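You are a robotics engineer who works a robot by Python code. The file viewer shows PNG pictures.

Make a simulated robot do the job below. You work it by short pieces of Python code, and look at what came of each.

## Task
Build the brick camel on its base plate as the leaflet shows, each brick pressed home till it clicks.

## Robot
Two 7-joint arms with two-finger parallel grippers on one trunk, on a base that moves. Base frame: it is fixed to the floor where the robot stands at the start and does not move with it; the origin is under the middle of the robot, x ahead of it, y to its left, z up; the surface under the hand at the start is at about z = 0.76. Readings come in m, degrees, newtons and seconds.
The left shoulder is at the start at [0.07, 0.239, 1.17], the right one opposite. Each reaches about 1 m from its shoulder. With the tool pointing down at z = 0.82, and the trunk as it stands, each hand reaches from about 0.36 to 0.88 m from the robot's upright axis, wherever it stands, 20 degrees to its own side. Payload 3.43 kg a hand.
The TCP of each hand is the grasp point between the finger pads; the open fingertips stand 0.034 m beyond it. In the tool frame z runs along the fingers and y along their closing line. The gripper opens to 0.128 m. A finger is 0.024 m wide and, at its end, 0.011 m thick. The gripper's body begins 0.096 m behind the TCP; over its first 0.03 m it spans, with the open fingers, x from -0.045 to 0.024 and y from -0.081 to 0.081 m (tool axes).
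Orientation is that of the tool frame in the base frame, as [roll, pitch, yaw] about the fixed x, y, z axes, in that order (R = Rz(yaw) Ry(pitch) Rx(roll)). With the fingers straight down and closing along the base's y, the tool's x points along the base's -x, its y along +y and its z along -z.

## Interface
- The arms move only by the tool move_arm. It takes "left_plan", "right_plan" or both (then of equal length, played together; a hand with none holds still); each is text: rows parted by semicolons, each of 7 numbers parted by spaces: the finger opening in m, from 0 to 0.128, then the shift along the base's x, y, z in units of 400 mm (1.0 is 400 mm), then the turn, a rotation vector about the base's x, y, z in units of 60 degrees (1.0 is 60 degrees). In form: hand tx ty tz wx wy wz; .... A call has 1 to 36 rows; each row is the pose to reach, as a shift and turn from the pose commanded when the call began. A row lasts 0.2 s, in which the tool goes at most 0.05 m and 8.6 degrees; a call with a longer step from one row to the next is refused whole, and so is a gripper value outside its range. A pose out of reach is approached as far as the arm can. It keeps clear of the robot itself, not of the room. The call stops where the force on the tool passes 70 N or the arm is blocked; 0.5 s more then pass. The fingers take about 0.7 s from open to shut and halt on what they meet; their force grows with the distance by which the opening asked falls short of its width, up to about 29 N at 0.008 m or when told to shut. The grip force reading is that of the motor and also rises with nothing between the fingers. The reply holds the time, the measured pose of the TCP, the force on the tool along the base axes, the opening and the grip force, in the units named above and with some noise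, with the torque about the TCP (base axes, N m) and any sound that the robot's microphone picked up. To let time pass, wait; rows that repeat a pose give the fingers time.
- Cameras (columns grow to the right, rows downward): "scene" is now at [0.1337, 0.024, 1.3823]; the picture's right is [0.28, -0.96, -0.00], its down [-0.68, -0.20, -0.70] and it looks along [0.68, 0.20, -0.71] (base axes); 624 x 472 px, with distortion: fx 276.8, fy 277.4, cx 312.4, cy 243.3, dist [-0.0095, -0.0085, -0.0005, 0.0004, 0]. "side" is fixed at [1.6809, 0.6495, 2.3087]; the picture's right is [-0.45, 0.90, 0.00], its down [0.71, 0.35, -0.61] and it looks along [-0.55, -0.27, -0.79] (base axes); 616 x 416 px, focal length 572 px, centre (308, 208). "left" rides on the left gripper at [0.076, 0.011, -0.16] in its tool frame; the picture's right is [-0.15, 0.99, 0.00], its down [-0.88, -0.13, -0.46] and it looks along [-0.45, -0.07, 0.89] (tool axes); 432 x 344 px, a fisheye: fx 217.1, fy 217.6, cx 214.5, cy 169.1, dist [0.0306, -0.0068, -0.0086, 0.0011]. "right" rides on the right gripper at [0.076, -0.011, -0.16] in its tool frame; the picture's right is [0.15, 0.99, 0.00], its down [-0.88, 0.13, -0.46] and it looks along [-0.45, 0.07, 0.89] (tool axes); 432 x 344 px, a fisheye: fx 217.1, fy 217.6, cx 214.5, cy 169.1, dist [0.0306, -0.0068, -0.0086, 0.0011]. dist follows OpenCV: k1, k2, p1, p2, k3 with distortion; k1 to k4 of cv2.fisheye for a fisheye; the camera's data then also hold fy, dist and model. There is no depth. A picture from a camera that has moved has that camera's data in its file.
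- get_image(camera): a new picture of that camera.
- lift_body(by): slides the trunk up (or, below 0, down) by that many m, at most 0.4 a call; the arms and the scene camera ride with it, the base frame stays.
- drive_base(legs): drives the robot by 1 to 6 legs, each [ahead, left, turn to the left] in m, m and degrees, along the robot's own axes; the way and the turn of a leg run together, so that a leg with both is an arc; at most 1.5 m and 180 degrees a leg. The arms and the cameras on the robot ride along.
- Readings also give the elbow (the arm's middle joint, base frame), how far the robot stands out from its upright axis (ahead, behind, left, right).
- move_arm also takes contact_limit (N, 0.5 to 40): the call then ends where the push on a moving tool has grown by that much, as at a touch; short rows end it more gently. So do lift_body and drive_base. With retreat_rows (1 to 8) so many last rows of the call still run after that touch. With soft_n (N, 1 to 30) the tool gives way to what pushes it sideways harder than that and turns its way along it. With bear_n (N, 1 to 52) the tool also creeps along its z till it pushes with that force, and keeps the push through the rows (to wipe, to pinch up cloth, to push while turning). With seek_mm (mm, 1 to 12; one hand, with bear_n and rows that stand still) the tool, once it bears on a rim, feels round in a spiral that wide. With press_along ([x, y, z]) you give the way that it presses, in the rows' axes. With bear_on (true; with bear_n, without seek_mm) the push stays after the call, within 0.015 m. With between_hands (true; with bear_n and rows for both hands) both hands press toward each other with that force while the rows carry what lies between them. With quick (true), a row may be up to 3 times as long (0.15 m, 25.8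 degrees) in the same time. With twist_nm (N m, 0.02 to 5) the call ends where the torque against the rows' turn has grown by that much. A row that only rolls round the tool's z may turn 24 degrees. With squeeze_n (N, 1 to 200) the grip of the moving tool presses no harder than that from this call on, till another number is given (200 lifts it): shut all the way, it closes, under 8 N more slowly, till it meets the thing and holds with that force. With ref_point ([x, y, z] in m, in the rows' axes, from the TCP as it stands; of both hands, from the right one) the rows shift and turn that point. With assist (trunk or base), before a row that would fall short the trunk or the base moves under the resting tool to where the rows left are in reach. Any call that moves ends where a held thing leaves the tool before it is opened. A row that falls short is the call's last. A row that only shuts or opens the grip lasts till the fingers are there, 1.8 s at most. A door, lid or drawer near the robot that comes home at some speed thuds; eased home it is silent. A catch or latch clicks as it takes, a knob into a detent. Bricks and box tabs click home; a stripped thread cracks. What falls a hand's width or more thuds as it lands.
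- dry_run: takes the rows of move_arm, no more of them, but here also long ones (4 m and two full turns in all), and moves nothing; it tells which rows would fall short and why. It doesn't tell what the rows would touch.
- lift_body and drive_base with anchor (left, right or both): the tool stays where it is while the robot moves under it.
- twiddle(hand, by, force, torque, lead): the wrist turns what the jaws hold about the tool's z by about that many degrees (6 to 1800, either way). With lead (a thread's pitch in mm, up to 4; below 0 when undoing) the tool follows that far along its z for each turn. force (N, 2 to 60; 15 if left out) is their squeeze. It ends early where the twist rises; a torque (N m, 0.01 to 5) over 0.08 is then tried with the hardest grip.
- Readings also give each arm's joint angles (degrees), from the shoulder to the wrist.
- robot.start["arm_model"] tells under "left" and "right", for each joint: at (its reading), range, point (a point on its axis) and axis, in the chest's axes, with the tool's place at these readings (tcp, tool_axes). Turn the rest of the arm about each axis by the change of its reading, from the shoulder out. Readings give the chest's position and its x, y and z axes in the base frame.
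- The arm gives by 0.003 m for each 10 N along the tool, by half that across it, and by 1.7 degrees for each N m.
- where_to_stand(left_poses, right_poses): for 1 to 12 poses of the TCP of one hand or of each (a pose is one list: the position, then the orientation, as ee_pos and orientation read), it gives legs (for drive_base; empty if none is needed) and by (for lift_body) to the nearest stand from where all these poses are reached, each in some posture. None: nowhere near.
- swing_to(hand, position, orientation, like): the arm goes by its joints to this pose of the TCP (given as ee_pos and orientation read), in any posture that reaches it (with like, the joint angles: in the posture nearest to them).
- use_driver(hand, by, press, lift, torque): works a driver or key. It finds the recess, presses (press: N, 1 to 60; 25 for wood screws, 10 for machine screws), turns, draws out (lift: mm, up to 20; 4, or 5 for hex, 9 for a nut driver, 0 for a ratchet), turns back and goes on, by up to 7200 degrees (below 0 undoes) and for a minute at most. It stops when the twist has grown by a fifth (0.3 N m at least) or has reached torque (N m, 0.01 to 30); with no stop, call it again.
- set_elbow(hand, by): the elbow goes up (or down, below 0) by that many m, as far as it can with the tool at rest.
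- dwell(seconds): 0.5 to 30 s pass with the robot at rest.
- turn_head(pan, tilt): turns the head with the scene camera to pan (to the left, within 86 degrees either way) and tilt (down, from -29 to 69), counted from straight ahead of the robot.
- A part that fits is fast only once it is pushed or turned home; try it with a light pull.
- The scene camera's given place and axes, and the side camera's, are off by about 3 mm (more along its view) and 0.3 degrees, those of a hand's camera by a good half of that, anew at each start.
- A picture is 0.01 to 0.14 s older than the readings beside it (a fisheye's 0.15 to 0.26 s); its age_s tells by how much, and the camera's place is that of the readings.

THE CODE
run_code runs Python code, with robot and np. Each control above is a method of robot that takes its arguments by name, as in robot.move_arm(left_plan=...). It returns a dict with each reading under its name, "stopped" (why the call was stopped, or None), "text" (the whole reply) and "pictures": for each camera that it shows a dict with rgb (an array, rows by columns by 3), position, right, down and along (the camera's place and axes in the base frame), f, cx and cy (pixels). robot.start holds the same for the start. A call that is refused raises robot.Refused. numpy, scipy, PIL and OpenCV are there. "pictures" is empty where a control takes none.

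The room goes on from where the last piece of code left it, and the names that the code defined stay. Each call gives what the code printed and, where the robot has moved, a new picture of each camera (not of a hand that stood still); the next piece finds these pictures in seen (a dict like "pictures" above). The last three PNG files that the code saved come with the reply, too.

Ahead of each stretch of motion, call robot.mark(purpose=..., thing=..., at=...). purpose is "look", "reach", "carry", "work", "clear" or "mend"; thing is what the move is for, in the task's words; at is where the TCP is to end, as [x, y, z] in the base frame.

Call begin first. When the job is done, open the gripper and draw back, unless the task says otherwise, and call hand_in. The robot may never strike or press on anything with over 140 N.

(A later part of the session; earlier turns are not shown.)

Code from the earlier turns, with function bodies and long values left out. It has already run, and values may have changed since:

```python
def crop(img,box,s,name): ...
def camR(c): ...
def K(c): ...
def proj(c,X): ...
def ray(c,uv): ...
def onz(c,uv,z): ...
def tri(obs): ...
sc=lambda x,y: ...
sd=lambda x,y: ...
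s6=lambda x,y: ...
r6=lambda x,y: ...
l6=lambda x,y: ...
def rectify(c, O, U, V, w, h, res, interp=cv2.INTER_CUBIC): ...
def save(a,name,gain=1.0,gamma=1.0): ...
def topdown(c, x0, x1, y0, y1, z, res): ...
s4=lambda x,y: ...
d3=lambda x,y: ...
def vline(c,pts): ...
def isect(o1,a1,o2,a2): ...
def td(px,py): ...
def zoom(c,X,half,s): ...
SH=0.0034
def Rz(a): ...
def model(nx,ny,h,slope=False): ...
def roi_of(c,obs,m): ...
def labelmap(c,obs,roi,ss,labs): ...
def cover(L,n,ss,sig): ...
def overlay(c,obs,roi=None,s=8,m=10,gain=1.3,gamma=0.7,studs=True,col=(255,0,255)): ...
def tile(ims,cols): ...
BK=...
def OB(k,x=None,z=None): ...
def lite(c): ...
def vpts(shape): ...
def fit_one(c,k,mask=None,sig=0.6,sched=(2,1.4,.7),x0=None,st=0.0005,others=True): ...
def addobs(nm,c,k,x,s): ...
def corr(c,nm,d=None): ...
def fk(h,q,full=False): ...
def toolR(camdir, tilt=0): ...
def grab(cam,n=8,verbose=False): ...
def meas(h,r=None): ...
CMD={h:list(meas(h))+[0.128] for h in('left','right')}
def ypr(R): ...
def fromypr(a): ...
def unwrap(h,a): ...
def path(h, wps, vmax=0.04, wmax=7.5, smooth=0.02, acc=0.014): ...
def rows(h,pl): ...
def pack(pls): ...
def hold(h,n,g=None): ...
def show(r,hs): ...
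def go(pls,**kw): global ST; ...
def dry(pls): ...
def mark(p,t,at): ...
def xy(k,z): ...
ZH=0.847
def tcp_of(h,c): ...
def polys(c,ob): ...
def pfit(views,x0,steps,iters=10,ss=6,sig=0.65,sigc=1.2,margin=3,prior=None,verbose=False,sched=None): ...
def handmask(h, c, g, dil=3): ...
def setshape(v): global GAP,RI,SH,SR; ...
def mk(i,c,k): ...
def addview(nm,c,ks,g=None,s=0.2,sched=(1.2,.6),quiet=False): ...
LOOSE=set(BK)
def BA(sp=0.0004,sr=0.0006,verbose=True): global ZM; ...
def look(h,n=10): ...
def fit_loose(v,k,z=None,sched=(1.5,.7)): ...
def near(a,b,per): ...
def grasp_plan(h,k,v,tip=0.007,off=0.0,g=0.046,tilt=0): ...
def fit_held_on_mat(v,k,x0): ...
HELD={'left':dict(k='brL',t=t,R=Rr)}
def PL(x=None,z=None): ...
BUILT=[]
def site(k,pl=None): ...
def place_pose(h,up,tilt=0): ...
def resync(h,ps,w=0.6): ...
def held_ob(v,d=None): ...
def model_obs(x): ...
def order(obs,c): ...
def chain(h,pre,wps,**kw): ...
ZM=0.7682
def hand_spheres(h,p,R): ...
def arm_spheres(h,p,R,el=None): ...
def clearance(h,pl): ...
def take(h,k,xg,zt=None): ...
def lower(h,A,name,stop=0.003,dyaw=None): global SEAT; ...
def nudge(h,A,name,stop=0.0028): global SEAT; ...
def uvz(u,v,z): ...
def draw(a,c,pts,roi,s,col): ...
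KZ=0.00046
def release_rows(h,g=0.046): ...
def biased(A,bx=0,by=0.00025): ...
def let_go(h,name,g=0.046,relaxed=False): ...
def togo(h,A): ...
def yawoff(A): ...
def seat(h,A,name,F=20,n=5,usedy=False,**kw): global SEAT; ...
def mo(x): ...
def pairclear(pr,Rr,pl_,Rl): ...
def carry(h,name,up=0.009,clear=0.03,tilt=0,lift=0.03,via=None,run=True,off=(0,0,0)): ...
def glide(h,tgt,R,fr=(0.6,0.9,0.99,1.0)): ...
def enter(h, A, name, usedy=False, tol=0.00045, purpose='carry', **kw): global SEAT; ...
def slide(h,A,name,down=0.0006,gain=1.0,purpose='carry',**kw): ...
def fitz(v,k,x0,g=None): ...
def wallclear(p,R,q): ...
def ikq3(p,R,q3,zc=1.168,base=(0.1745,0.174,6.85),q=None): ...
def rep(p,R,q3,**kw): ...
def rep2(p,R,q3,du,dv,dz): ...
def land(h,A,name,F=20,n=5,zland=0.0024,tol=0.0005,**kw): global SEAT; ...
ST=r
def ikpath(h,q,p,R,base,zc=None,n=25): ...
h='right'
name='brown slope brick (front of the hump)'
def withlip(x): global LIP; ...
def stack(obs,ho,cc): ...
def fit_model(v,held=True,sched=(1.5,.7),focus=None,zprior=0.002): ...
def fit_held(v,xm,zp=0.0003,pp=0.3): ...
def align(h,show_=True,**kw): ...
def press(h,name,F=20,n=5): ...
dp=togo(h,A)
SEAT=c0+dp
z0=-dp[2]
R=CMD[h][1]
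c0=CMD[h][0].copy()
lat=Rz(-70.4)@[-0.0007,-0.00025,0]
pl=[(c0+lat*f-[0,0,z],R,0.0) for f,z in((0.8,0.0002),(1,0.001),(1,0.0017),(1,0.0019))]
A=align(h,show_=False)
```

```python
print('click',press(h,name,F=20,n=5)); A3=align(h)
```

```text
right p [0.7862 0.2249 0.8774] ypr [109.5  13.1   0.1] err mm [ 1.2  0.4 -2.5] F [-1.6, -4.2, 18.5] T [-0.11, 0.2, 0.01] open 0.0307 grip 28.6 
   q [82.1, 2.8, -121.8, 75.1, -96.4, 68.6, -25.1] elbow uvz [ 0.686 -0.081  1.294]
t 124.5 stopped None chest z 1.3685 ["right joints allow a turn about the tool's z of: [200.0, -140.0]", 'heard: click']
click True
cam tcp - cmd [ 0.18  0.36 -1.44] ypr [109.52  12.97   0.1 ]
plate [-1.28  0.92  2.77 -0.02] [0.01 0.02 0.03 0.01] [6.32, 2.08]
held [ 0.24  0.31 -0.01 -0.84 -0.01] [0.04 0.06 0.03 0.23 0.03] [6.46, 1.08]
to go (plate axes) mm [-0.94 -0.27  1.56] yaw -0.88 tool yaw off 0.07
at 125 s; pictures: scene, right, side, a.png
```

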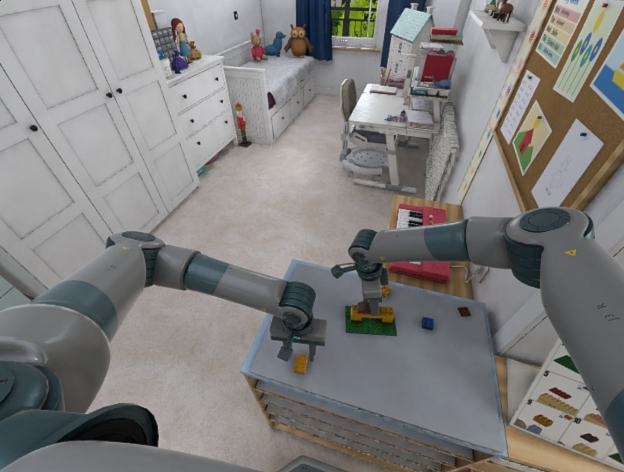

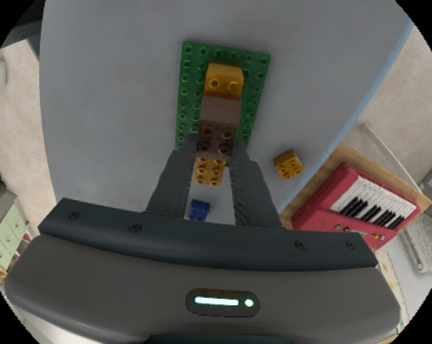

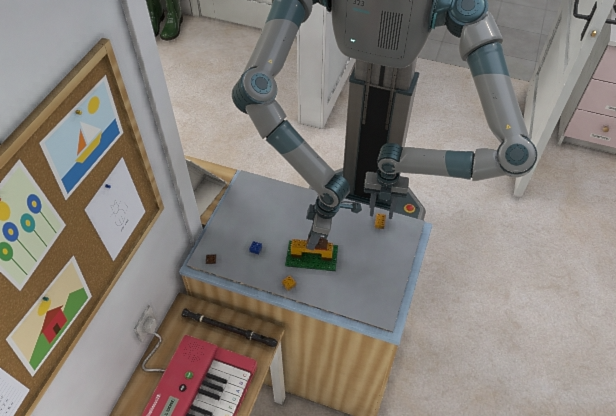

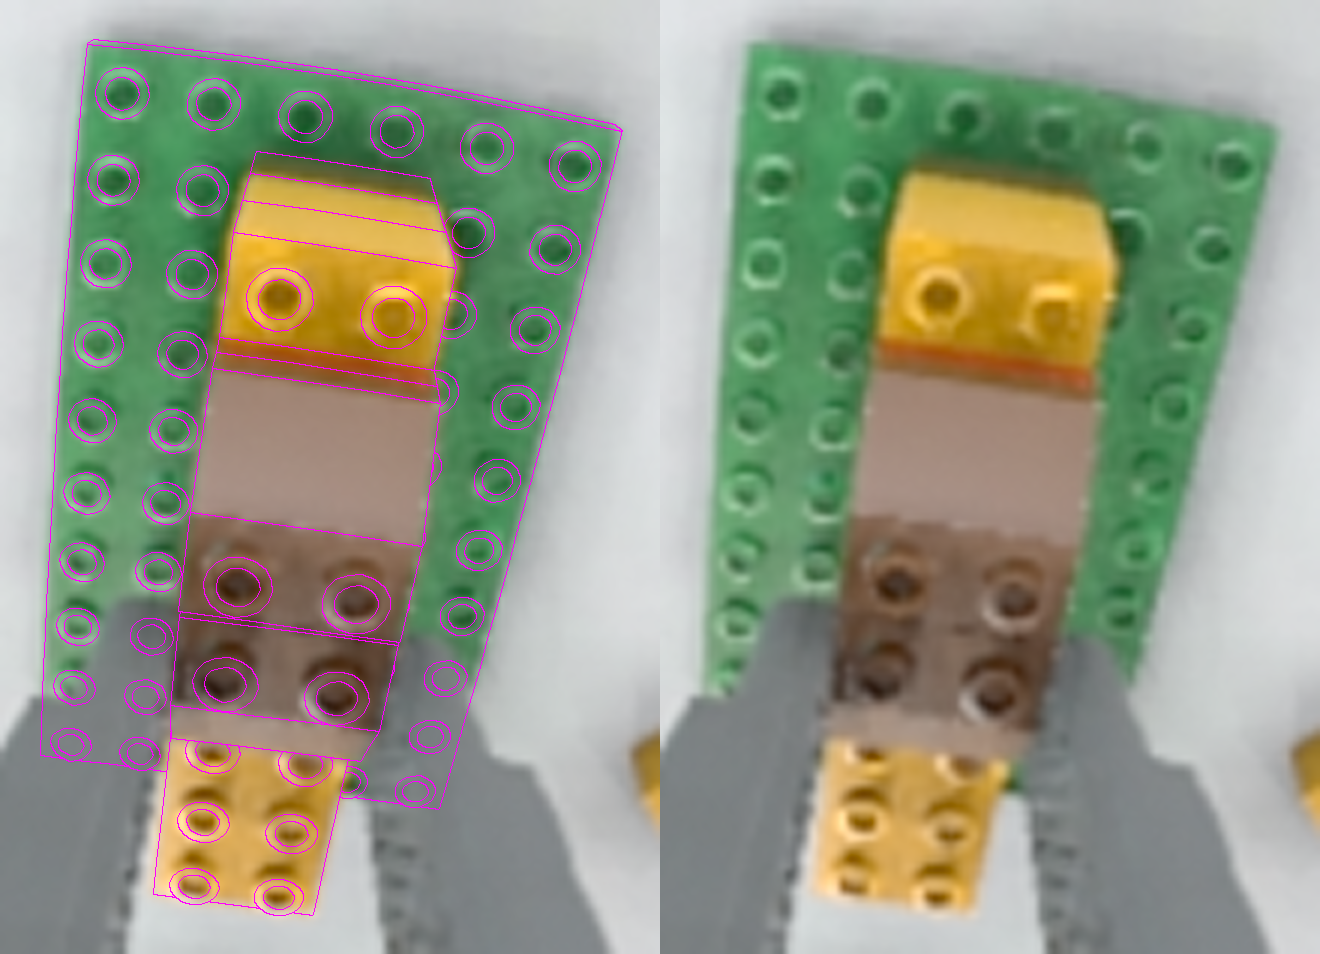

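```python
h='right'; x=fit_loose(A3['v'],'yF',z=A3['xm'][2]); BK['plate'][1:4]=[0.7885,0.2205,-70.38]
for cd in(65.3,155.3):
    for tl in(0,): print(cd,ikpath(h,ST['right_joint angles'],xy('yF',0.809),toolR(cd,tl),(0.1745,0.174,6.85))[:2])
print(ikpath('left',ST['left_joint angles'],xy('yF',0.809),toolR(245.3),(0.1745,0.174,6.85))[:2])
let_go(h,name); c0=CMD[h][0]
tg=xy('yF',ZH); pl=path(h,[(c0+[0,0,0.035],None,None),(tg+[-0.025,0.003,0.04],(148,2,0),0.05),(tg+[0,0,0.004],(155.3,0,0),0.05)]); pl+=[(tg+[0,0,0.001],pl[-1][1],0.05),(tg,pl[-1][1],0.05)]; clearance(h,pl)
dry({h:pl+[(xy('yF',0.808),pl[-1][1],0.05)]})
```

```text
fit yF [0.66 0.6  0.15] [5.18, 1.83]
65.3 (array([  67.8314,   -2.8537, -110.1925,   26.4051,  -83.1959,   62.072 ,  -26.9347]), np.float64(1.2412670766236366e-16))
155.3 (array([  67.9594,   -2.9076, -110.8627,   26.3788,  -82.5056,   61.8993, -116.9828]), np.float64(4.577566798522237e-16))
(array([  63.1444,  -23.    ,  -84.465 ,    2.    , -104.6376,   64.6043, -101.9037]), np.float64(0.044399893557696656))
right p [0.7866 0.2245 0.8775] ypr [109.9  13.1  -0.4] err mm [1.6 0.  0.7] F [-0.2, 0.3, -0.2] T [-0.01, 0.0, 0.0] open 0.0457 grip 0.1 
   q [82.4, 3.2, -122.0, 76.3, -97.2, 68.3, -24.5] elbow uvz [ 0.688 -0.083  1.297]
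t 125.6 stopped None chest z 1.3692 ["right joints allow a turn about the tool's z of: [200.0, -140.0]"]
clearance to other arm 0.072, wall 0.131, leaflet 0.226
{'right': 13} every row is in reach
at 126 s; pictures: scene, right, side
```

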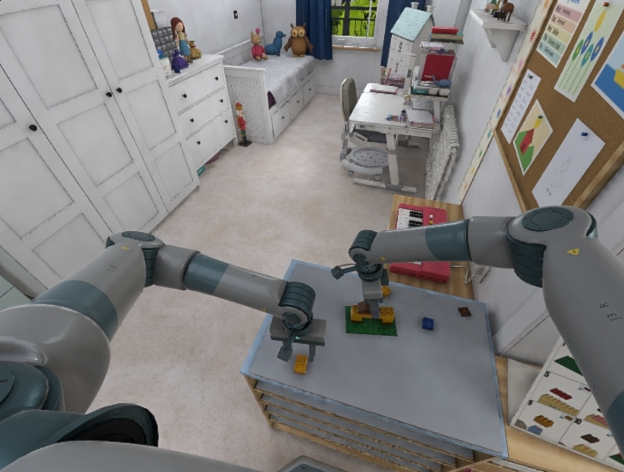

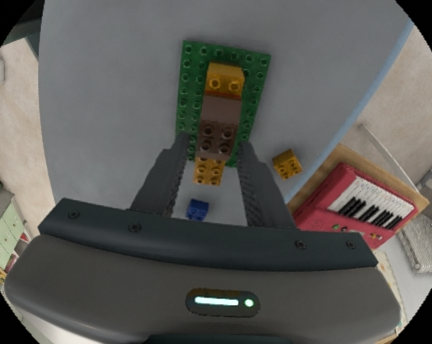

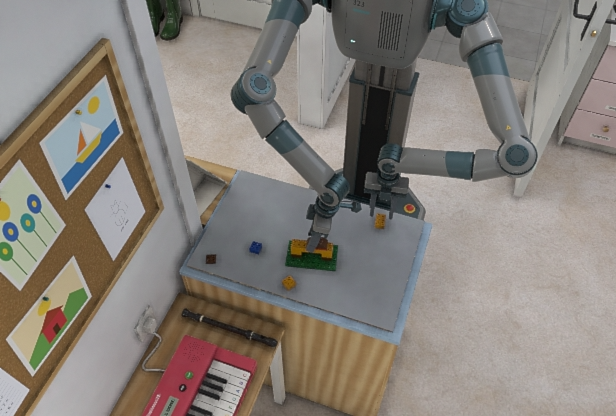

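```python
def model_clear(h,pl,skip=0,held=False):
    obs=[site(k) for k in BUILT]+[OB(k) for k in LOOSE]; pts=[(CMD[h][0],CMD[h][1],CMD[h][2])]+pl; out=[]
    for i in range(skip,len(pl)):
        m=1
        for s in(0.25,0.5,0.75,1):
            p=pts[i][0]*(1-s)+pts[i+1][0]*s; R=pts[i+1][1] if s>0.5 else pts[i][1]; g=max(0.031,min(pts[i][2],pts[i+1][2]))
            Q=[[x,sg*(g/2+y),z] for x in(-.012,0,.012) for sg in(1,-1) for y in(0,.011) for z in(0.034,0.02,0)]
            if held:
                H=HELD[h]; nx,ny,hh,_=BK[H['k']][0]; Q+=[H['t']+H['R']@[x*nx*.008,y*ny*.008,0] for x in(-1,0,1) for y in(-1,0,1)]
            Q=np.array(Q)@R.T+p
            for o in obs:
                nx,ny,hh,_=o['shape']; L=(Q-o['p'])@o['R']-[0,0,(hh+SH)/2]; m=min(m,np.linalg.norm(np.maximum(np.abs(L)-[nx*.008,ny*.008,(hh+SH)/2],0),axis=1).min())
        out.append(round(m*1000))
    print('room to bricks, mm, by row:',out)
pl=path(h,[(c0+[0,0,0.04],None,None),(np.r_[(c0*0.35+tg*0.65)[:2],c0[2]+0.036],(138,5,0),0.05),(tg+[0,0,0.03],(155.3,0,0),0.05),(tg+[0,0,0.004],(155.3,0,0),0.05)],smooth=0.016); pl+=[(tg+[0,0,0.001],pl[-1][1],0.05),(tg,pl[-1][1],0.05)]
model_clear(h,pl)
```

```text
room to bricks, mm, by row: [6, 6, 18, 18, 17, 24, 37, 44, 52, 35, 27, 24, 23]
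at 126 s; pictures: none, as the robot has not moved
```

```python
name='yellow 2x2 brick (neck)'; mark('reach',name,tg); go({h:pl})
v=look(h); resync(h,[v['p'],meas(h)[0]],0.4); pl,tgt,xg=grasp_plan(h,'yF',v,tip=0.007)
mark('reach',name,tgt); r=go({h:pl+[(pl[-1][0],pl[-1][1],0.0)]})
v=take(h,'yF',xg); HELD[h]['t'][2]-=0.0013
# depth from the plate in the same picture
xm=fit_model(v,held=False); print('z in tool by the plate',(v['p'][2]-xm[2])*1000,HELD[h]['t']*1000)
pl=carry(h,name,clear=0.022,lift=0.05,via=[(np.array([0.875,0.192,0.895]),(138,0,0),None)],run=False); model_clear(h,pl,held=True)
```

```text
right p [0.9122 0.2016 0.8463] ypr [155.6  -0.2  -0.3] err mm [ 0.8 -0.8 -0.7] F [1.2, 0.6, 0.3] T [0.05, 0.01, 0.01] open 0.0496 grip 0.1 
   q [73.4, 2.7, -111.0, 40.6, -84.4, 63.0, -109.2] elbow uvz [ 0.67  -0.076  1.232]
t 128.5 stopped None chest z 1.3692 ["right joints allow a turn about the tool's z of: [280.0, -60.0]"]
resync [-0.1948 -0.6936 -0.0128]
fit yF [ 0.28 -1.1  -0.3 ] [5.21, 1.87]
shift [  2.0554   1.5205 -37.7872] turn -0.6187012531848097
right p [0.914  0.2033 0.8091] ypr [154.7  -0.1   0. ] err mm [ 0.7  0.  -0.1] F [-0.1, -1.1, 0.4] T [0.02, 0.02, -0.02] open 0.0308 grip 29.3 
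   q [68.6, -2.1, -110.2, 28.4, -83.7, 61.9, -115.2] elbow uvz [ 0.657 -0.043  1.2  ]
t 131.0 stopped None chest z 1.3692 ["right joints allow a turn about the tool's z of: [290.0, -50.0]"]
cam tcp - cmd [-0.85 -1.17 -0.7 ] read [ 0.74  0.03 -0.1 ]
moved [-1.14  1.81  1.03] in tool [ 2.03  0.14 40.81] rel yaw 178.76 [8.6, 4.28]
plate [-0.27 -1.43  0.9   0.02] [0.01 0.01 0.03 0.01] [7.83, 2.52]
z in tool by the plate 39.401363456448294 [ 2.032   0.1355 39.5063]
clearance to other arm 0.117, wall 0.096, leaflet 0.210
room to bricks, mm, by row: [37, 40, 51, 39, 30, 21, 19, 17, 16, 12, 8, 6, 5, 5]
at 131 s; pictures: scene, right, side, b.png
```

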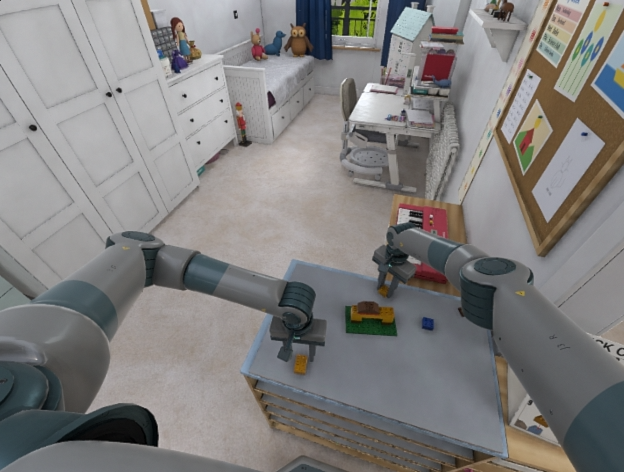

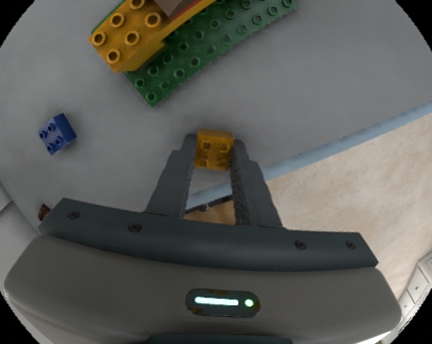

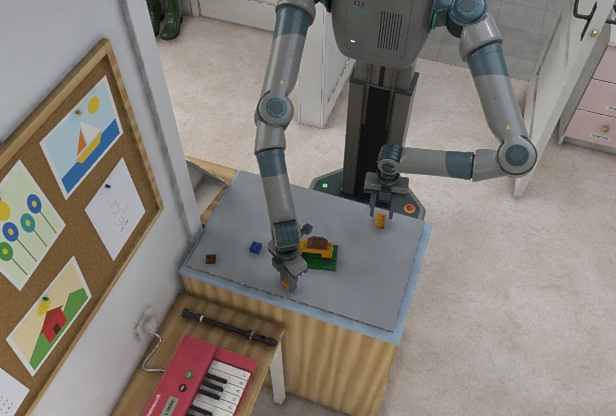

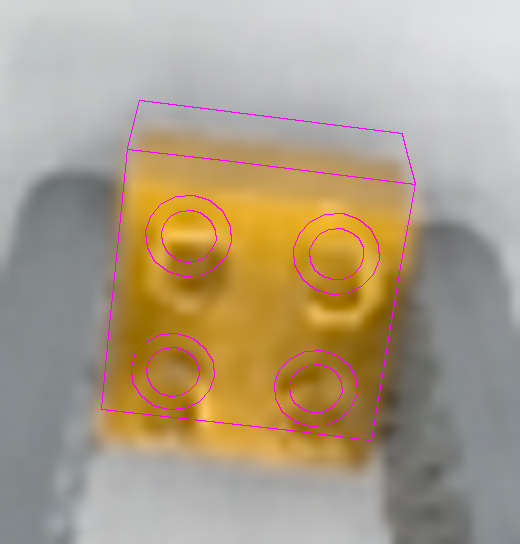

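```python
def refit_held(h,v,xs=(-0.004,-0.002,0,0.002),bg=None):
    H=HELD[h]; k=H['k']; cc=v['cc']; m=handmask(h,v['c'],0.032,dil=1); best=None; t0=H['t'].copy()
    ya=np.degrees(np.arctan2(H['R'][1,0],H['R'][0,0])); H['R']=Rz(np.round(ya/90)*90-ya)@H['R']; H['t'][1]={'left':-0.001,'right':0.0007}[h]
    for dx in xs:
        d,sd_,rms=pfit([(lambda d:(cc,(bg or [])+[held_ob(v,np.r_[d[0],d[1],0,d[2],0])]),m,[k])],[dx,0,0],[3e-4,3e-4,1],sched=[.7],prior=[.01,.0005,0.5],margin=3)
        print(dx,(d*[1000,1000,1]).round(2),rms)
        if best is None or rms[0]<best[0]: best=(rms[0],d)
    d=best[1]; H['t']=H['t']+[d[0],d[1],0]; print('in tool',H['t']*1000)
    save(overlay(cc,[held_ob(v)],s=8,m=12,gain=2),'b.png')
refit_held(h,v)
```

```text
-0.004 [-3.36  0.4  -0.46] [8.73, 3.97]
-0.002 [-3.23  0.26 -0.47] [8.64, 4.02]
0 [ 1.05 -0.51  0.14] [8.44, 4.18]
0.002 [ 2.37 -1.51 -0.91] [7.8, 4.08]
in tool [ 4.4051 -0.8129 39.5063]
at 131 s; pictures: b.png
```

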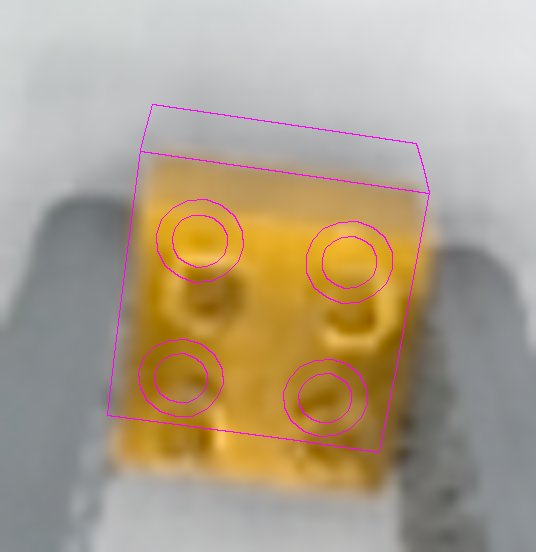

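```python
HELD[h]['t'][0]=-0.0013; refit_held(h,v,xs=(0,))
```

```text
0 [-0.01  0.36 -0.65] [8.71, 3.97]
in tool [-1.3055  1.0615 39.5063]
at 131 s; pictures: b.png
```

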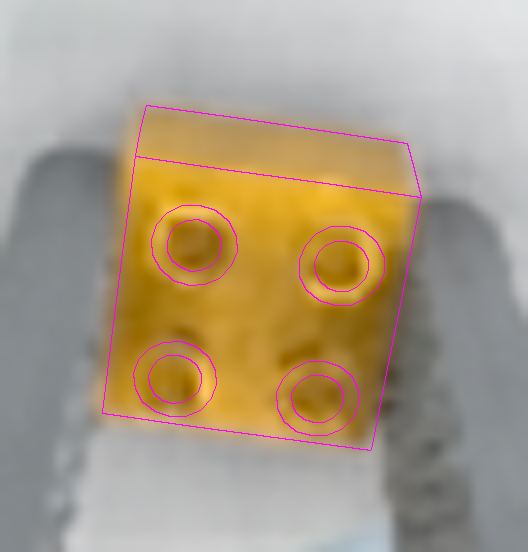

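```python
BK['plate'][1:4]=[0.7885,0.2198,-70.37]
pl=carry(h,name,clear=0.022,lift=0.05,via=[(np.array([0.875,0.192,0.895]),(138,0,0),None)]); A=align(h)
```

```text
clearance to other arm 0.115, wall 0.097, leaflet 0.211
right p [0.8032 0.1768 0.8807] ypr [110.    0.2  -0.1] err mm [ 0.   1.3 -0. ] F [-0.5, 0.5, 0.0] T [0.0, 0.03, -0.04] open 0.0308 grip 28.9 
   q [82.2, 15.7, -118.0, 81.3, -94.0, 59.2, -34.3] elbow uvz [ 0.679 -0.174  1.294]
t 134.5 stopped None chest z 1.3657 ["right joints allow a turn about the tool's z of: [210.0, -130.0]"]
cam tcp - cmd [-1.51 -0.66  0.25] ypr [109.95   0.03  -0.07]
plate [-1.54 -0.91  1.    0.06] [0.01 0.01 0.04 0.01] [5.45, 1.95]
held [ 0.09 -0.34  0.   -0.31  0.01] [0.04 0.05 0.03 0.18 0.03] [9.37, 4.0]
to go (plate axes) mm [ 0.3   0.22 -8.25] yaw -0.56 tool yaw off -0.25
at 135 s; pictures: scene, right, side, a.png
```

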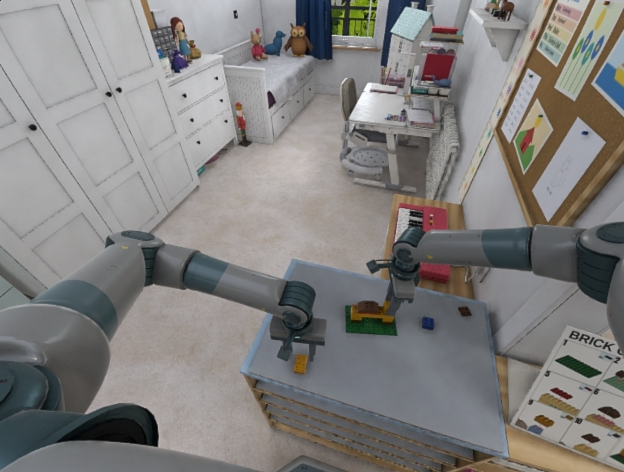

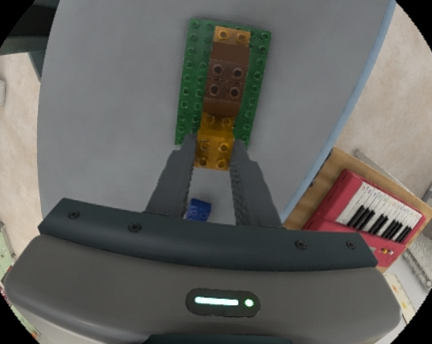

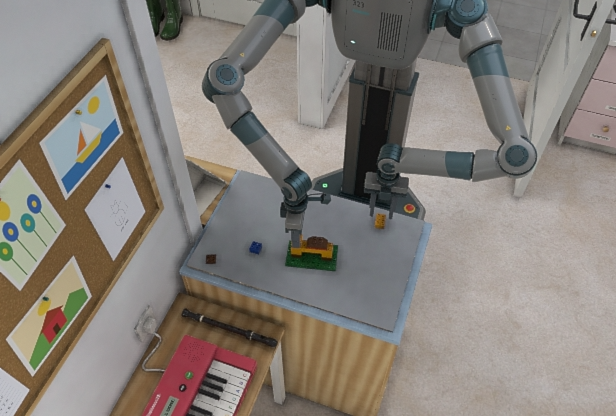

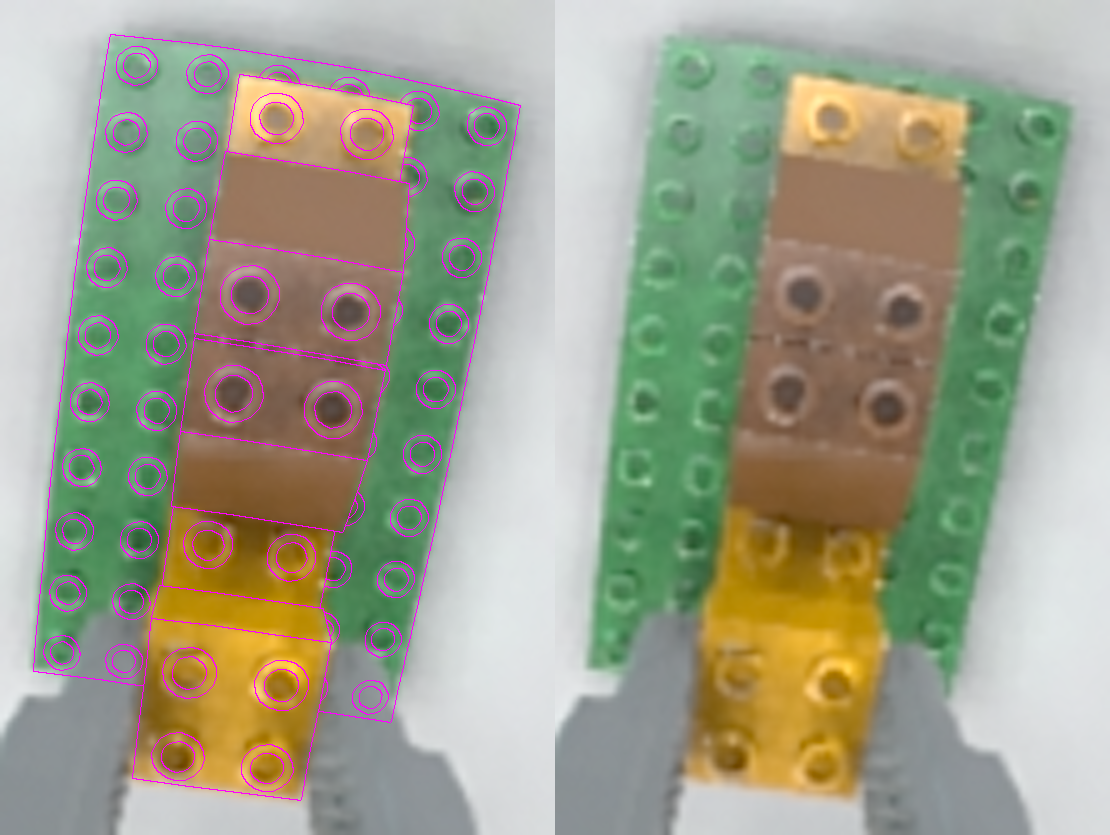

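```python
ok,A=land(h,A,name)
```

```text
right p [0.8035 0.1768 0.8742] ypr [109.4   0.2   0.1] err mm [-0.3  1.3 -0.7] F [-0.4, 0.3, 0.4] T [-0.02, -0.02, 0.01] open 0.0308 grip 28.8 
   q [81.7, 15.4, -118.1, 80.5, -94.1, 59.0, -34.2] elbow uvz [ 0.677 -0.172  1.289]
t 135.8 stopped None chest z 1.3657 ["right joints allow a turn about the tool's z of: [210.0, -130.0]"]
cam tcp - cmd [-0.81  0.35  0.49] ypr [109.5    0.18  -0.07]
plate [-1.11 -1.48  0.62  0.08] [0.01 0.01 0.04 0.01] [5.54, 2.05]
held [ 0.12 -0.31 -0.01 -0.21  0.01] [0.04 0.05 0.03 0.19 0.03] [9.57, 4.07]
to go (plate axes) mm [ 1.43 -1.15 -3.04] yaw 0.0 tool yaw off 0.21
>> off 1.55 up 3.04 Fz 0.4
right p [0.8034 0.1753 0.8758] ypr [109.5   0.1  -0.3] err mm [-0.1  1.3  1.4] F [0.3, 0.8, 3.3] T [0.01, 0.0, 0.0] open 0.0308 grip 29.1 
   q [81.7, 15.6, -118.2, 80.9, -94.4, 58.9, -33.8] elbow uvz [ 0.678 -0.173  1.291]
t 136.5 stopped None chest z 1.3657 ["right joints allow a turn about the tool's z of: [210.0, -130.0]"]
cam tcp - cmd [-0.66  0.74  0.69] ypr [109.51   0.17  -0.12]
plate [-1.38 -1.47  1.21  0.07] [0.01 0.01 0.04 0.01] [5.56, 2.0]
held [ 0.1  -0.33 -0.   -0.18  0.01] [0.04 0.05 0.03 0.2  0.03] [9.83, 4.29]
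to go (plate axes) mm [ 0.3  -0.89 -2.14] yaw 0.01 tool yaw off 0.19
>> off 0.58 up 2.14 Fz 3.3
at 137 s; pictures: scene, right, side
```

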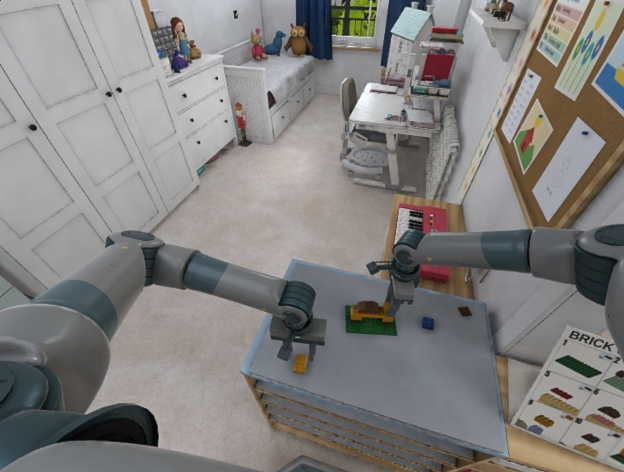

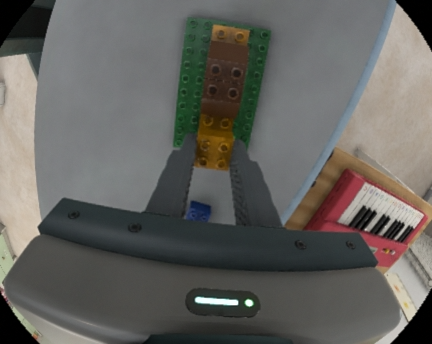

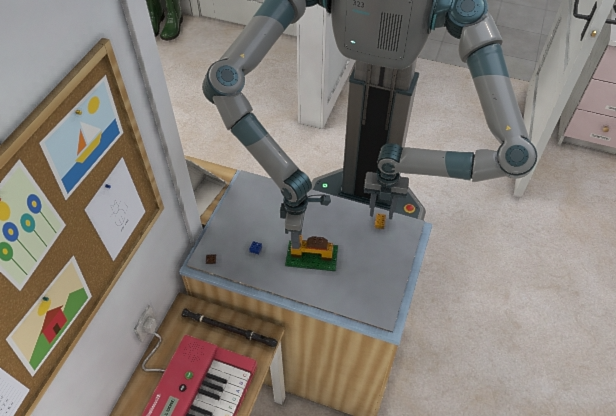

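```python
print('click',press(h,name,F=20,n=5)); A3=align(h)
```

```text
right p [0.8034 0.1754 0.8755] ypr [109.4   0.6  -0.2] err mm [-0.1  1.4  1.1] F [-3.4, -0.2, 22.4] T [-0.22, -0.08, 0.04] open 0.0308 grip 29.3 
   q [81.5, 15.3, -118.2, 80.4, -94.5, 59.0, -34.1] elbow uvz [ 0.678 -0.172  1.286]
t 137.8 stopped None chest z 1.3662 ["right joints allow a turn about the tool's z of: [210.0, -130.0]"]
click False
cam tcp - cmd [-1.74  1.04  0.68] ypr [109.45   0.51  -0.26]
plate [-1.83 -0.71  1.57 -0.04] [0.01 0.01 0.04 0.01] [5.33, 1.98]
held [ 0.11 -0.35  0.   -0.21  0.01] [0.04 0.05 0.03 0.2  0.03] [9.4, 4.08]
to go (plate axes) mm [-0.15 -0.32 -1.78] yaw -0.07 tool yaw off 0.14
at 138 s; pictures: scene, side, a.png
```

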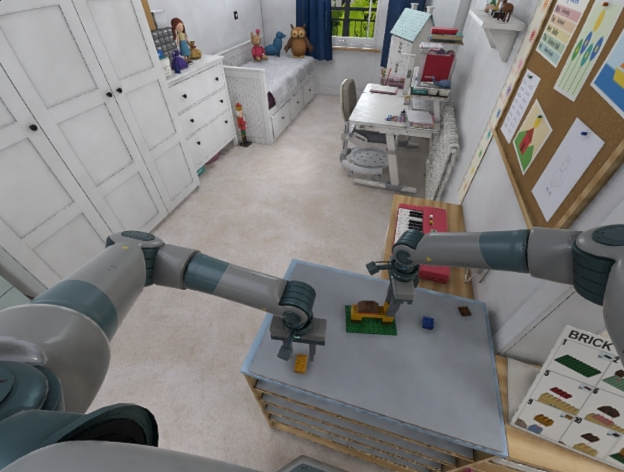

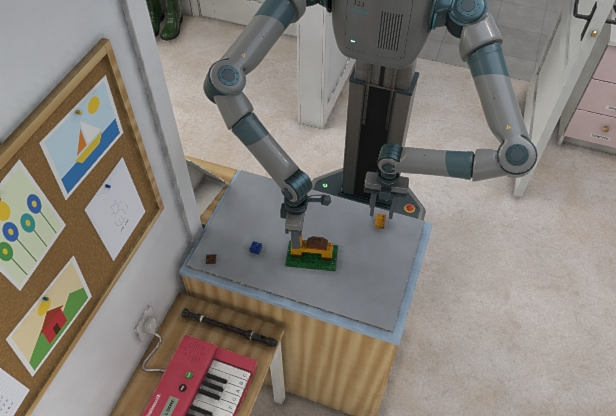

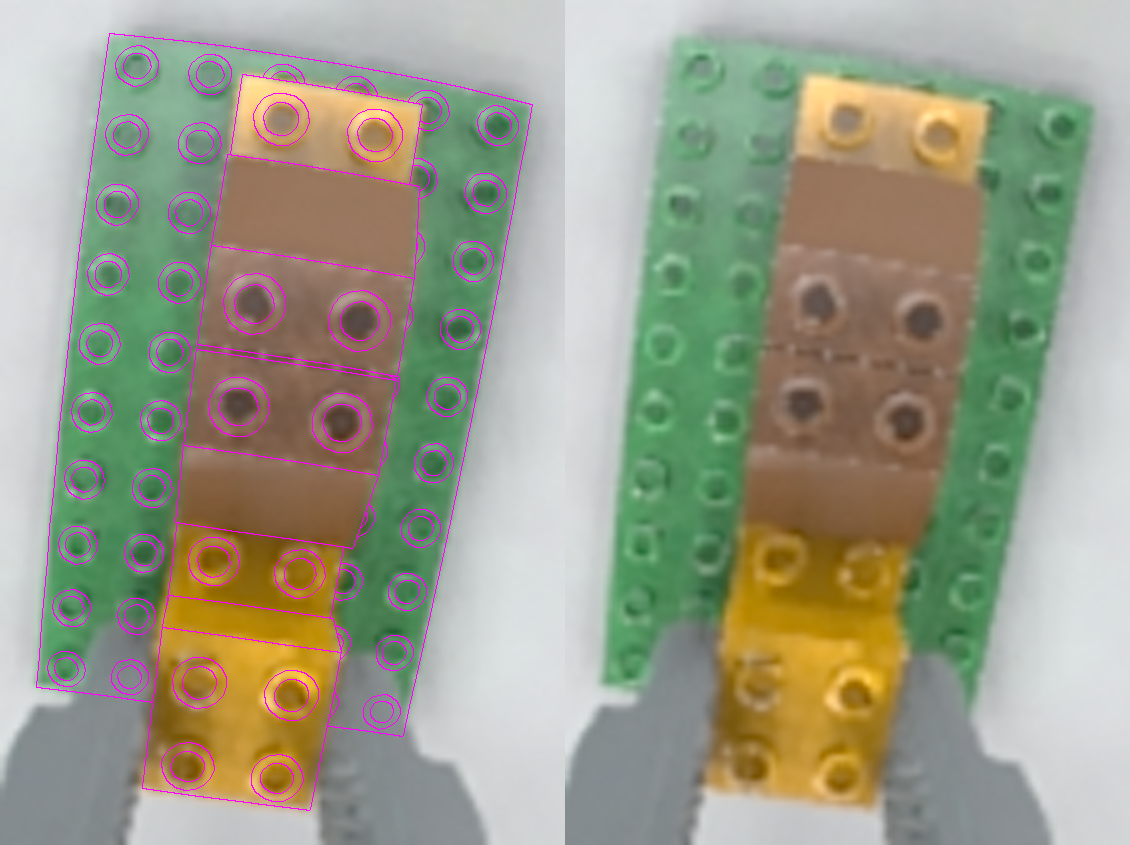

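```python
def contact_pt(h):
    F=np.array(ST[h+'_contact_force']); T=np.array(ST[h+'_wrist_torque']); H=HELD[h]; R=CMD[h][1]; t=R@H['t']; rz=t[2]
    ry=(T[0]+rz*F[1])/F[2]; rx=(rz*F[0]-T[1])/F[2]; return (np.array([rx-t[0],ry-t[1],0])@Rz(BK['plate'][3]))[:2]*1000
def unload_slide(h,sh,name):
    p,_=meas(h); F=ST[h+'_contact_force'][2]
    CMD[h][0]=np.array([CMD[h][0][0],CMD[h][0][1],p[2]-0.0003-KZ*F]); c0=CMD[h][0]; R=CMD[h][1]
    sh=Rz(BK['plate'][3])@np.r_[sh,0]; up=np.array([0,0,KZ*F-0.0004])
    pl=[(c0+up*0.9,R,0.0),(c0+up+sh*0.6,R,0.0),(c0+up+sh,R,0.0),(c0+up+sh-[0,0,0.0012],R,0.0),(c0+up+sh-[0,0,0.0018],R,0.0)]
    mark('mend',name,pl[-1][0]); go({h:pl}); return align(h,show_=False)
print(contact_pt(h)); A=unload_slide(h,[0.0009,-0.0001],name)
```

```text
[10.8234  4.774 ]
right p [0.8035 0.1745 0.8753] ypr [109.4   0.1  -0.1] err mm [-0.2  1.4  2.3] F [-1.1, 1.3, 1.6] T [-0.02, 0.01, -0.01] open 0.0308 grip 29.2 
   q [81.6, 15.9, -118.0, 81.1, -94.5, 58.8, -34.1] elbow uvz [ 0.676 -0.178  1.29 ]
t 139.0 stopped None chest z 1.3664 ["right joints allow a turn about the tool's z of: [210.0, -130.0]"]
cam tcp - cmd [-2.12  0.05  1.12] ypr [109.51   0.    -0.09]
plate [-2.63 -1.7   1.18  0.09] [0.01 0.01 0.03 0.01] [5.44, 2.07]
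held [ 0.06 -0.31  0.   -0.3   0.01] [0.04 0.05 0.03 0.21 0.03] [9.49, 4.27]
to go (plate axes) mm [-0.9  -0.42 -1.23] yaw -0.1 tool yaw off 0.2
at 139 s; pictures: scene, side
```

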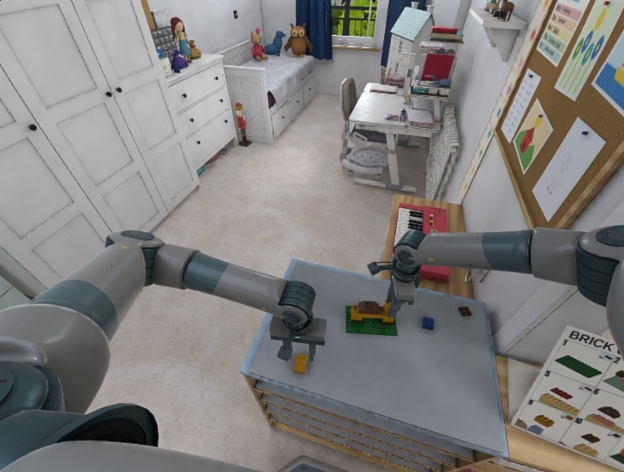

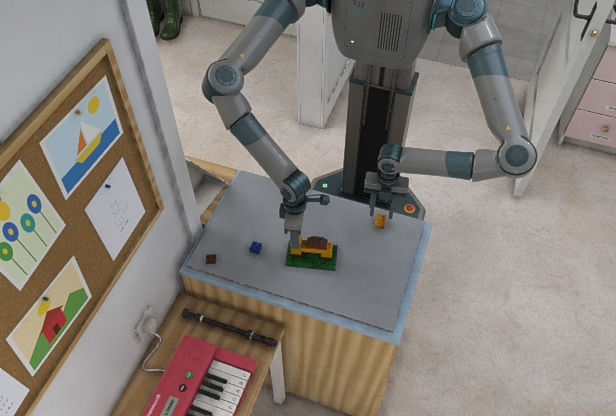

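```python
print('click',press(h,name,F=20,n=5)); print(contact_pt(h)); A3=align(h)
```

```text
right p [0.8032 0.1734 0.871 ] ypr [109.4   0.2  -0.1] err mm [-0.5  0.3 -2. ] F [-3.8, -1.9, 19.5] T [-0.14, 0.12, -0.05] open 0.0308 grip 28.9 
   q [81.0, 15.6, -117.9, 79.9, -94.5, 58.8, -34.7] elbow uvz [ 0.674 -0.174  1.288]
t 140.2 stopped None chest z 1.3655 ["right joints allow a turn about the tool's z of: [210.0, -130.0]", 'heard: click']
click True
[ 2.3463 -0.7206]
cam tcp - cmd [-2.52 -0.11 -3.12] ypr [109.53  -0.03  -0.05]
plate [-3.12 -1.89  0.55  0.09] [0.01 0.01 0.03 0.01] [5.42, 2.09]
held [ 0.07 -0.29  0.   -0.04  0.01] [0.05 0.05 0.03 0.21 0.03] [9.73, 4.25]
to go (plate axes) mm [-0.86 -0.52  2.38] yaw 0.15 tool yaw off 0.18
at 140 s; pictures: scene, right, side, a.png
```

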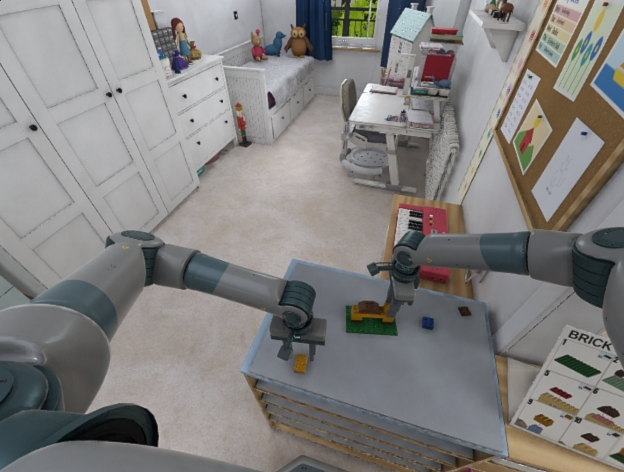

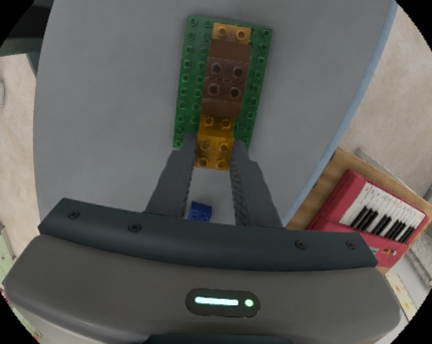

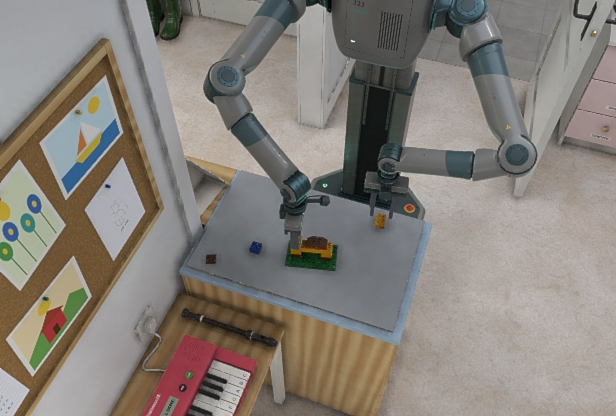

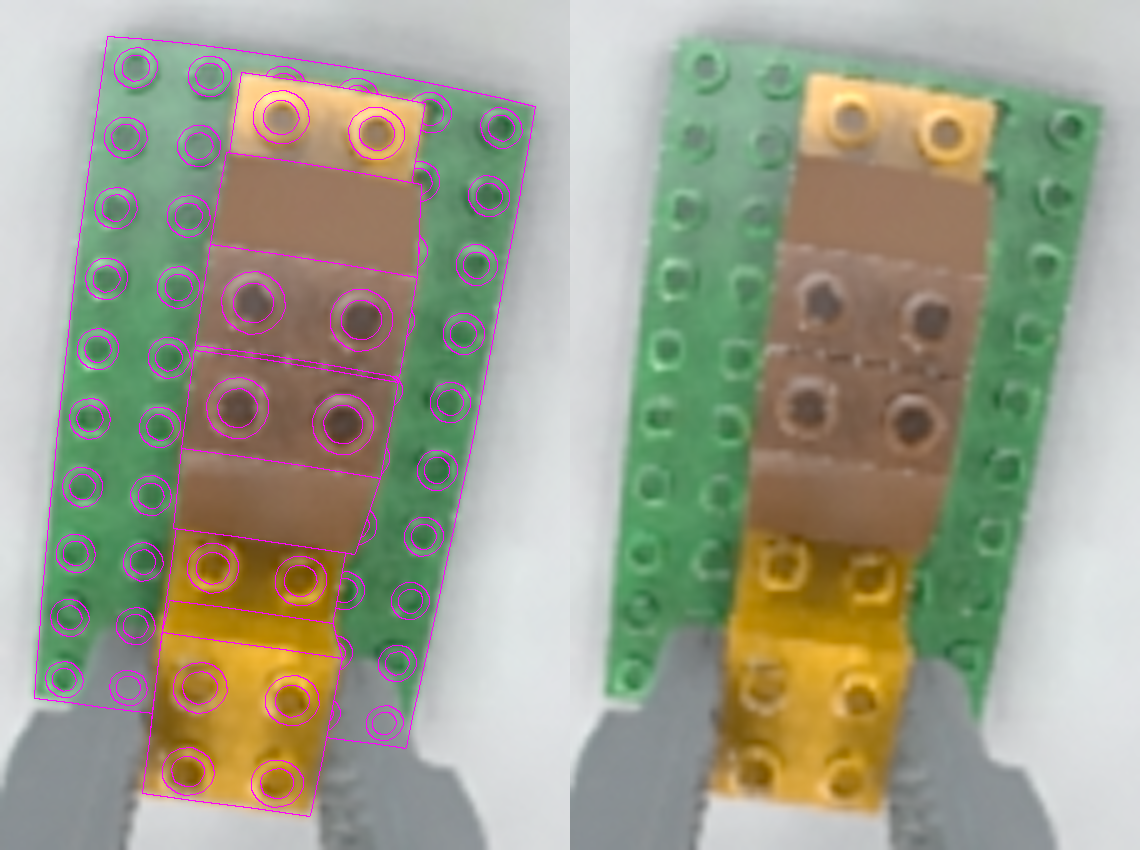

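```python
h='right'; let_go(h,name); c0=CMD[h][0]; BK['plate'][1:4]=[0.7876,0.2192,-70.3]
tg=xy('blue',ZH)+[0,-0.001,0]; pl=path(h,[(c0+[0,0,0.03],None,None),(np.r_[(c0*0.5+tg*0.5)[:2],c0[2]+0.022],(103,0,0),0.048),(tg+[0,0,0.022],(98,0,0),0.048),(tg+[0,0,0.004],(98,0,0),0.048)],smooth=0.016); pl+=[(tg+[0,0,0.001],pl[-1][1],0.048),(tg,pl[-1][1],0.048)]
model_clear(h,pl); clearance(h,pl)
name='blue 2x2 brick (collar)'; mark('reach',name,tg); go({h:pl})
v=look(h); resync(h,[v['p'],meas(h)[0]],0.4); pl,tgt,xg=grasp_plan(h,'blue',v,tip=0.007)
mark('reach',name,tgt); r=go({h:pl+[(pl[-1][0],pl[-1][1],0.0)]})
v=take(h,'blue',xg); HELD[h]['t'][2]-=0.0013
xm=fit_model(v,held=False); print('z in tool by the plate',(v['p'][2]-xm[2])*1000,HELD[h]['t']*1000)
```

```text
right p [0.8038 0.1739 0.8701] ypr [109.4   0.2  -0.1] err mm [ 0.1  0.8 -0.3] F [0.5, 0.5, 0.0] T [0.02, 0.02, 0.04] open 0.0461 grip 0.1 
   q [81.1, 15.7, -118.0, 80.3, -94.7, 58.8, -34.5] elbow uvz [ 0.678 -0.173  1.287]
t 141.3 stopped None chest z 1.3656 ["right joints allow a turn about the tool's z of: [210.0, -130.0]"]
room to bricks, mm, by row: [7, 7, 10, 36, 48, 36, 26, 24, 23]
clearance to other arm 0.117, wall 0.066, leaflet 0.132
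right p [0.8446 0.0472 0.8468] ypr [98.4 -0.1  0.1] err mm [ 0.6  0.2 -0.2] F [0.4, 0.2, 0.6] T [0.05, 0.01, 0.0] open 0.0482 grip 0.0 
   q [78.7, 27.0, -118.0, 76.7, -93.3, 55.4, -38.3] elbow uvz [ 0.647 -0.256  1.276]
t 143.7 stopped None chest z 1.3708 ["right joints allow a turn about the tool's z of: [210.0, -130.0]"]
resync [-0.1943  0.0857 -0.1905]
fit blue [-0.57 -0.09 -0.12] [4.04, 1.82]
shift [  0.9755   0.7096 -37.6095] turn -0.7743031107925304
right p [0.8449 0.0467 0.8102] ypr [97.3  0.2 -0.1] err mm [ 0.1 -1.1  1. ] F [-0.5, -0.9, 0.2] T [0.0, 0.02, -0.03] open 0.0309 grip 29.1 
   q [74.9, 25.0, -117.9, 71.5, -93.9, 53.3, -39.1] elbow uvz [ 0.647 -0.242  1.249]
t 145.2 stopped None chest z 1.3708 ["right joints allow a turn about the tool's z of: [210.0, -130.0]"]
cam tcp - cmd [-0.9  -0.99  1.73] read [ 0.1  -1.07  1.  ]
moved [ 1.29 -1.5  -0.38] in tool [-0.54  0.79 41.68] rel yaw 90.07 [5.91, 2.45]
plate [-1.06 -1.64  1.77 -0.11] [0.03 0.02 0.07 0.02] [9.08, 1.57]
z in tool by the plate 40.95845833911604 [-0.543   0.7867 40.3812]
at 145 s; pictures: scene, right, side, b.png
```

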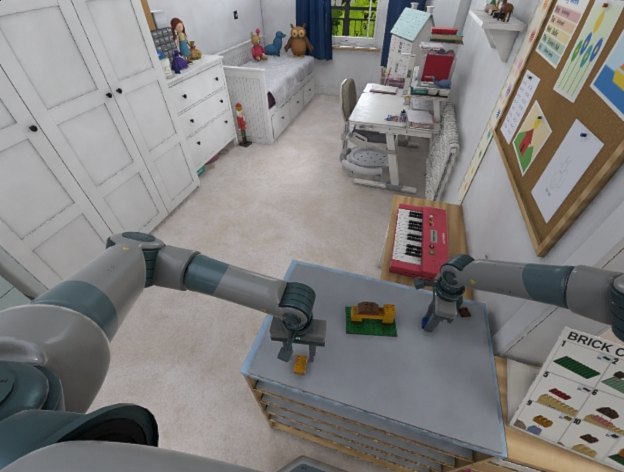

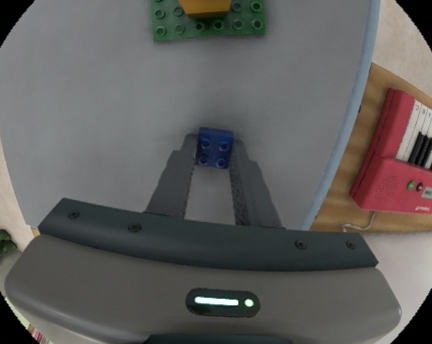

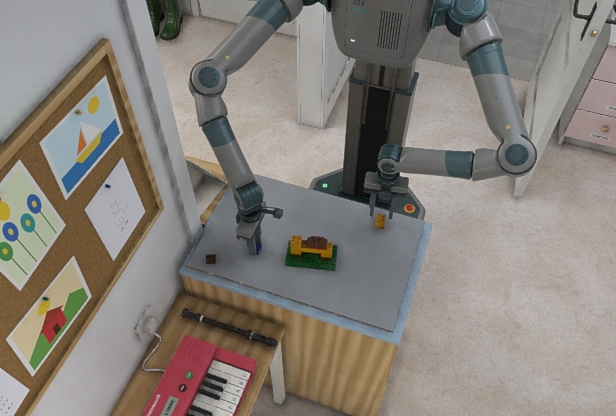

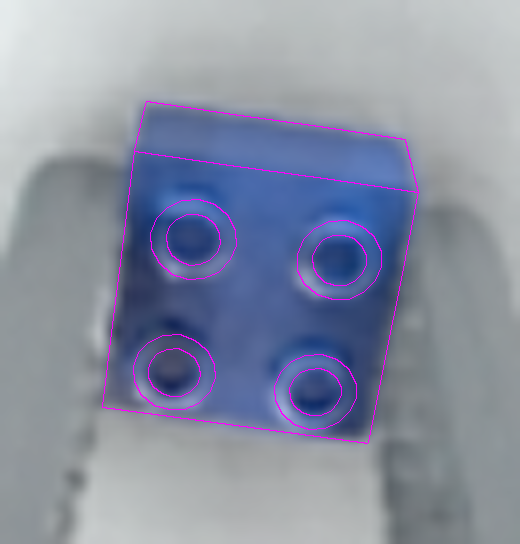

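```python
pl=carry(h,name,clear=0.02,lift=0.04,via=[(np.array([0.828,0.095,0.918]),(103,0,0),None)],run=False); model_clear(h,pl,held=True)
mark('carry',name,pl[-1][0]); go({h:pl}); A=align(h)
```

```text
clearance to other arm 0.123, wall 0.069, leaflet 0.119
room to bricks, mm, by row: [82, 82, 76, 56, 28, 21, 19, 12, 8, 6, 5, 5]
right p [0.8032 0.1729 0.9007] ypr [109.5  -0.2  -0.1] err mm [ 0.3 -1.4 -0.1] F [0.0, 0.0, -0.2] T [0.03, -0.02, 0.0] open 0.0309 grip 29.5 
   q [83.7, 16.9, -117.4, 83.5, -93.5, 60.1, -33.6] elbow uvz [ 0.678 -0.184  1.31 ]
t 147.8 stopped None chest z 1.3687 ["right joints allow a turn about the tool's z of: [210.0, -130.0]"]
cam tcp - cmd [-1.14 -2.11  0.8 ] ypr [109.62  -0.4   -0.08]
plate [-1.16 -1.96  1.06 -0.08] [0.01 0.01 0.04 0.01] [5.48, 1.89]
held [ 0.73 -0.2   0.01  0.34  0.  ] [0.03 0.04 0.03 0.12 0.03] [7.08, 2.81]
to go (plate axes) mm [ 0.86  0.11 -8.73] yaw 0.4 tool yaw off -0.0
at 148 s; pictures: scene, right, side, a.png
```

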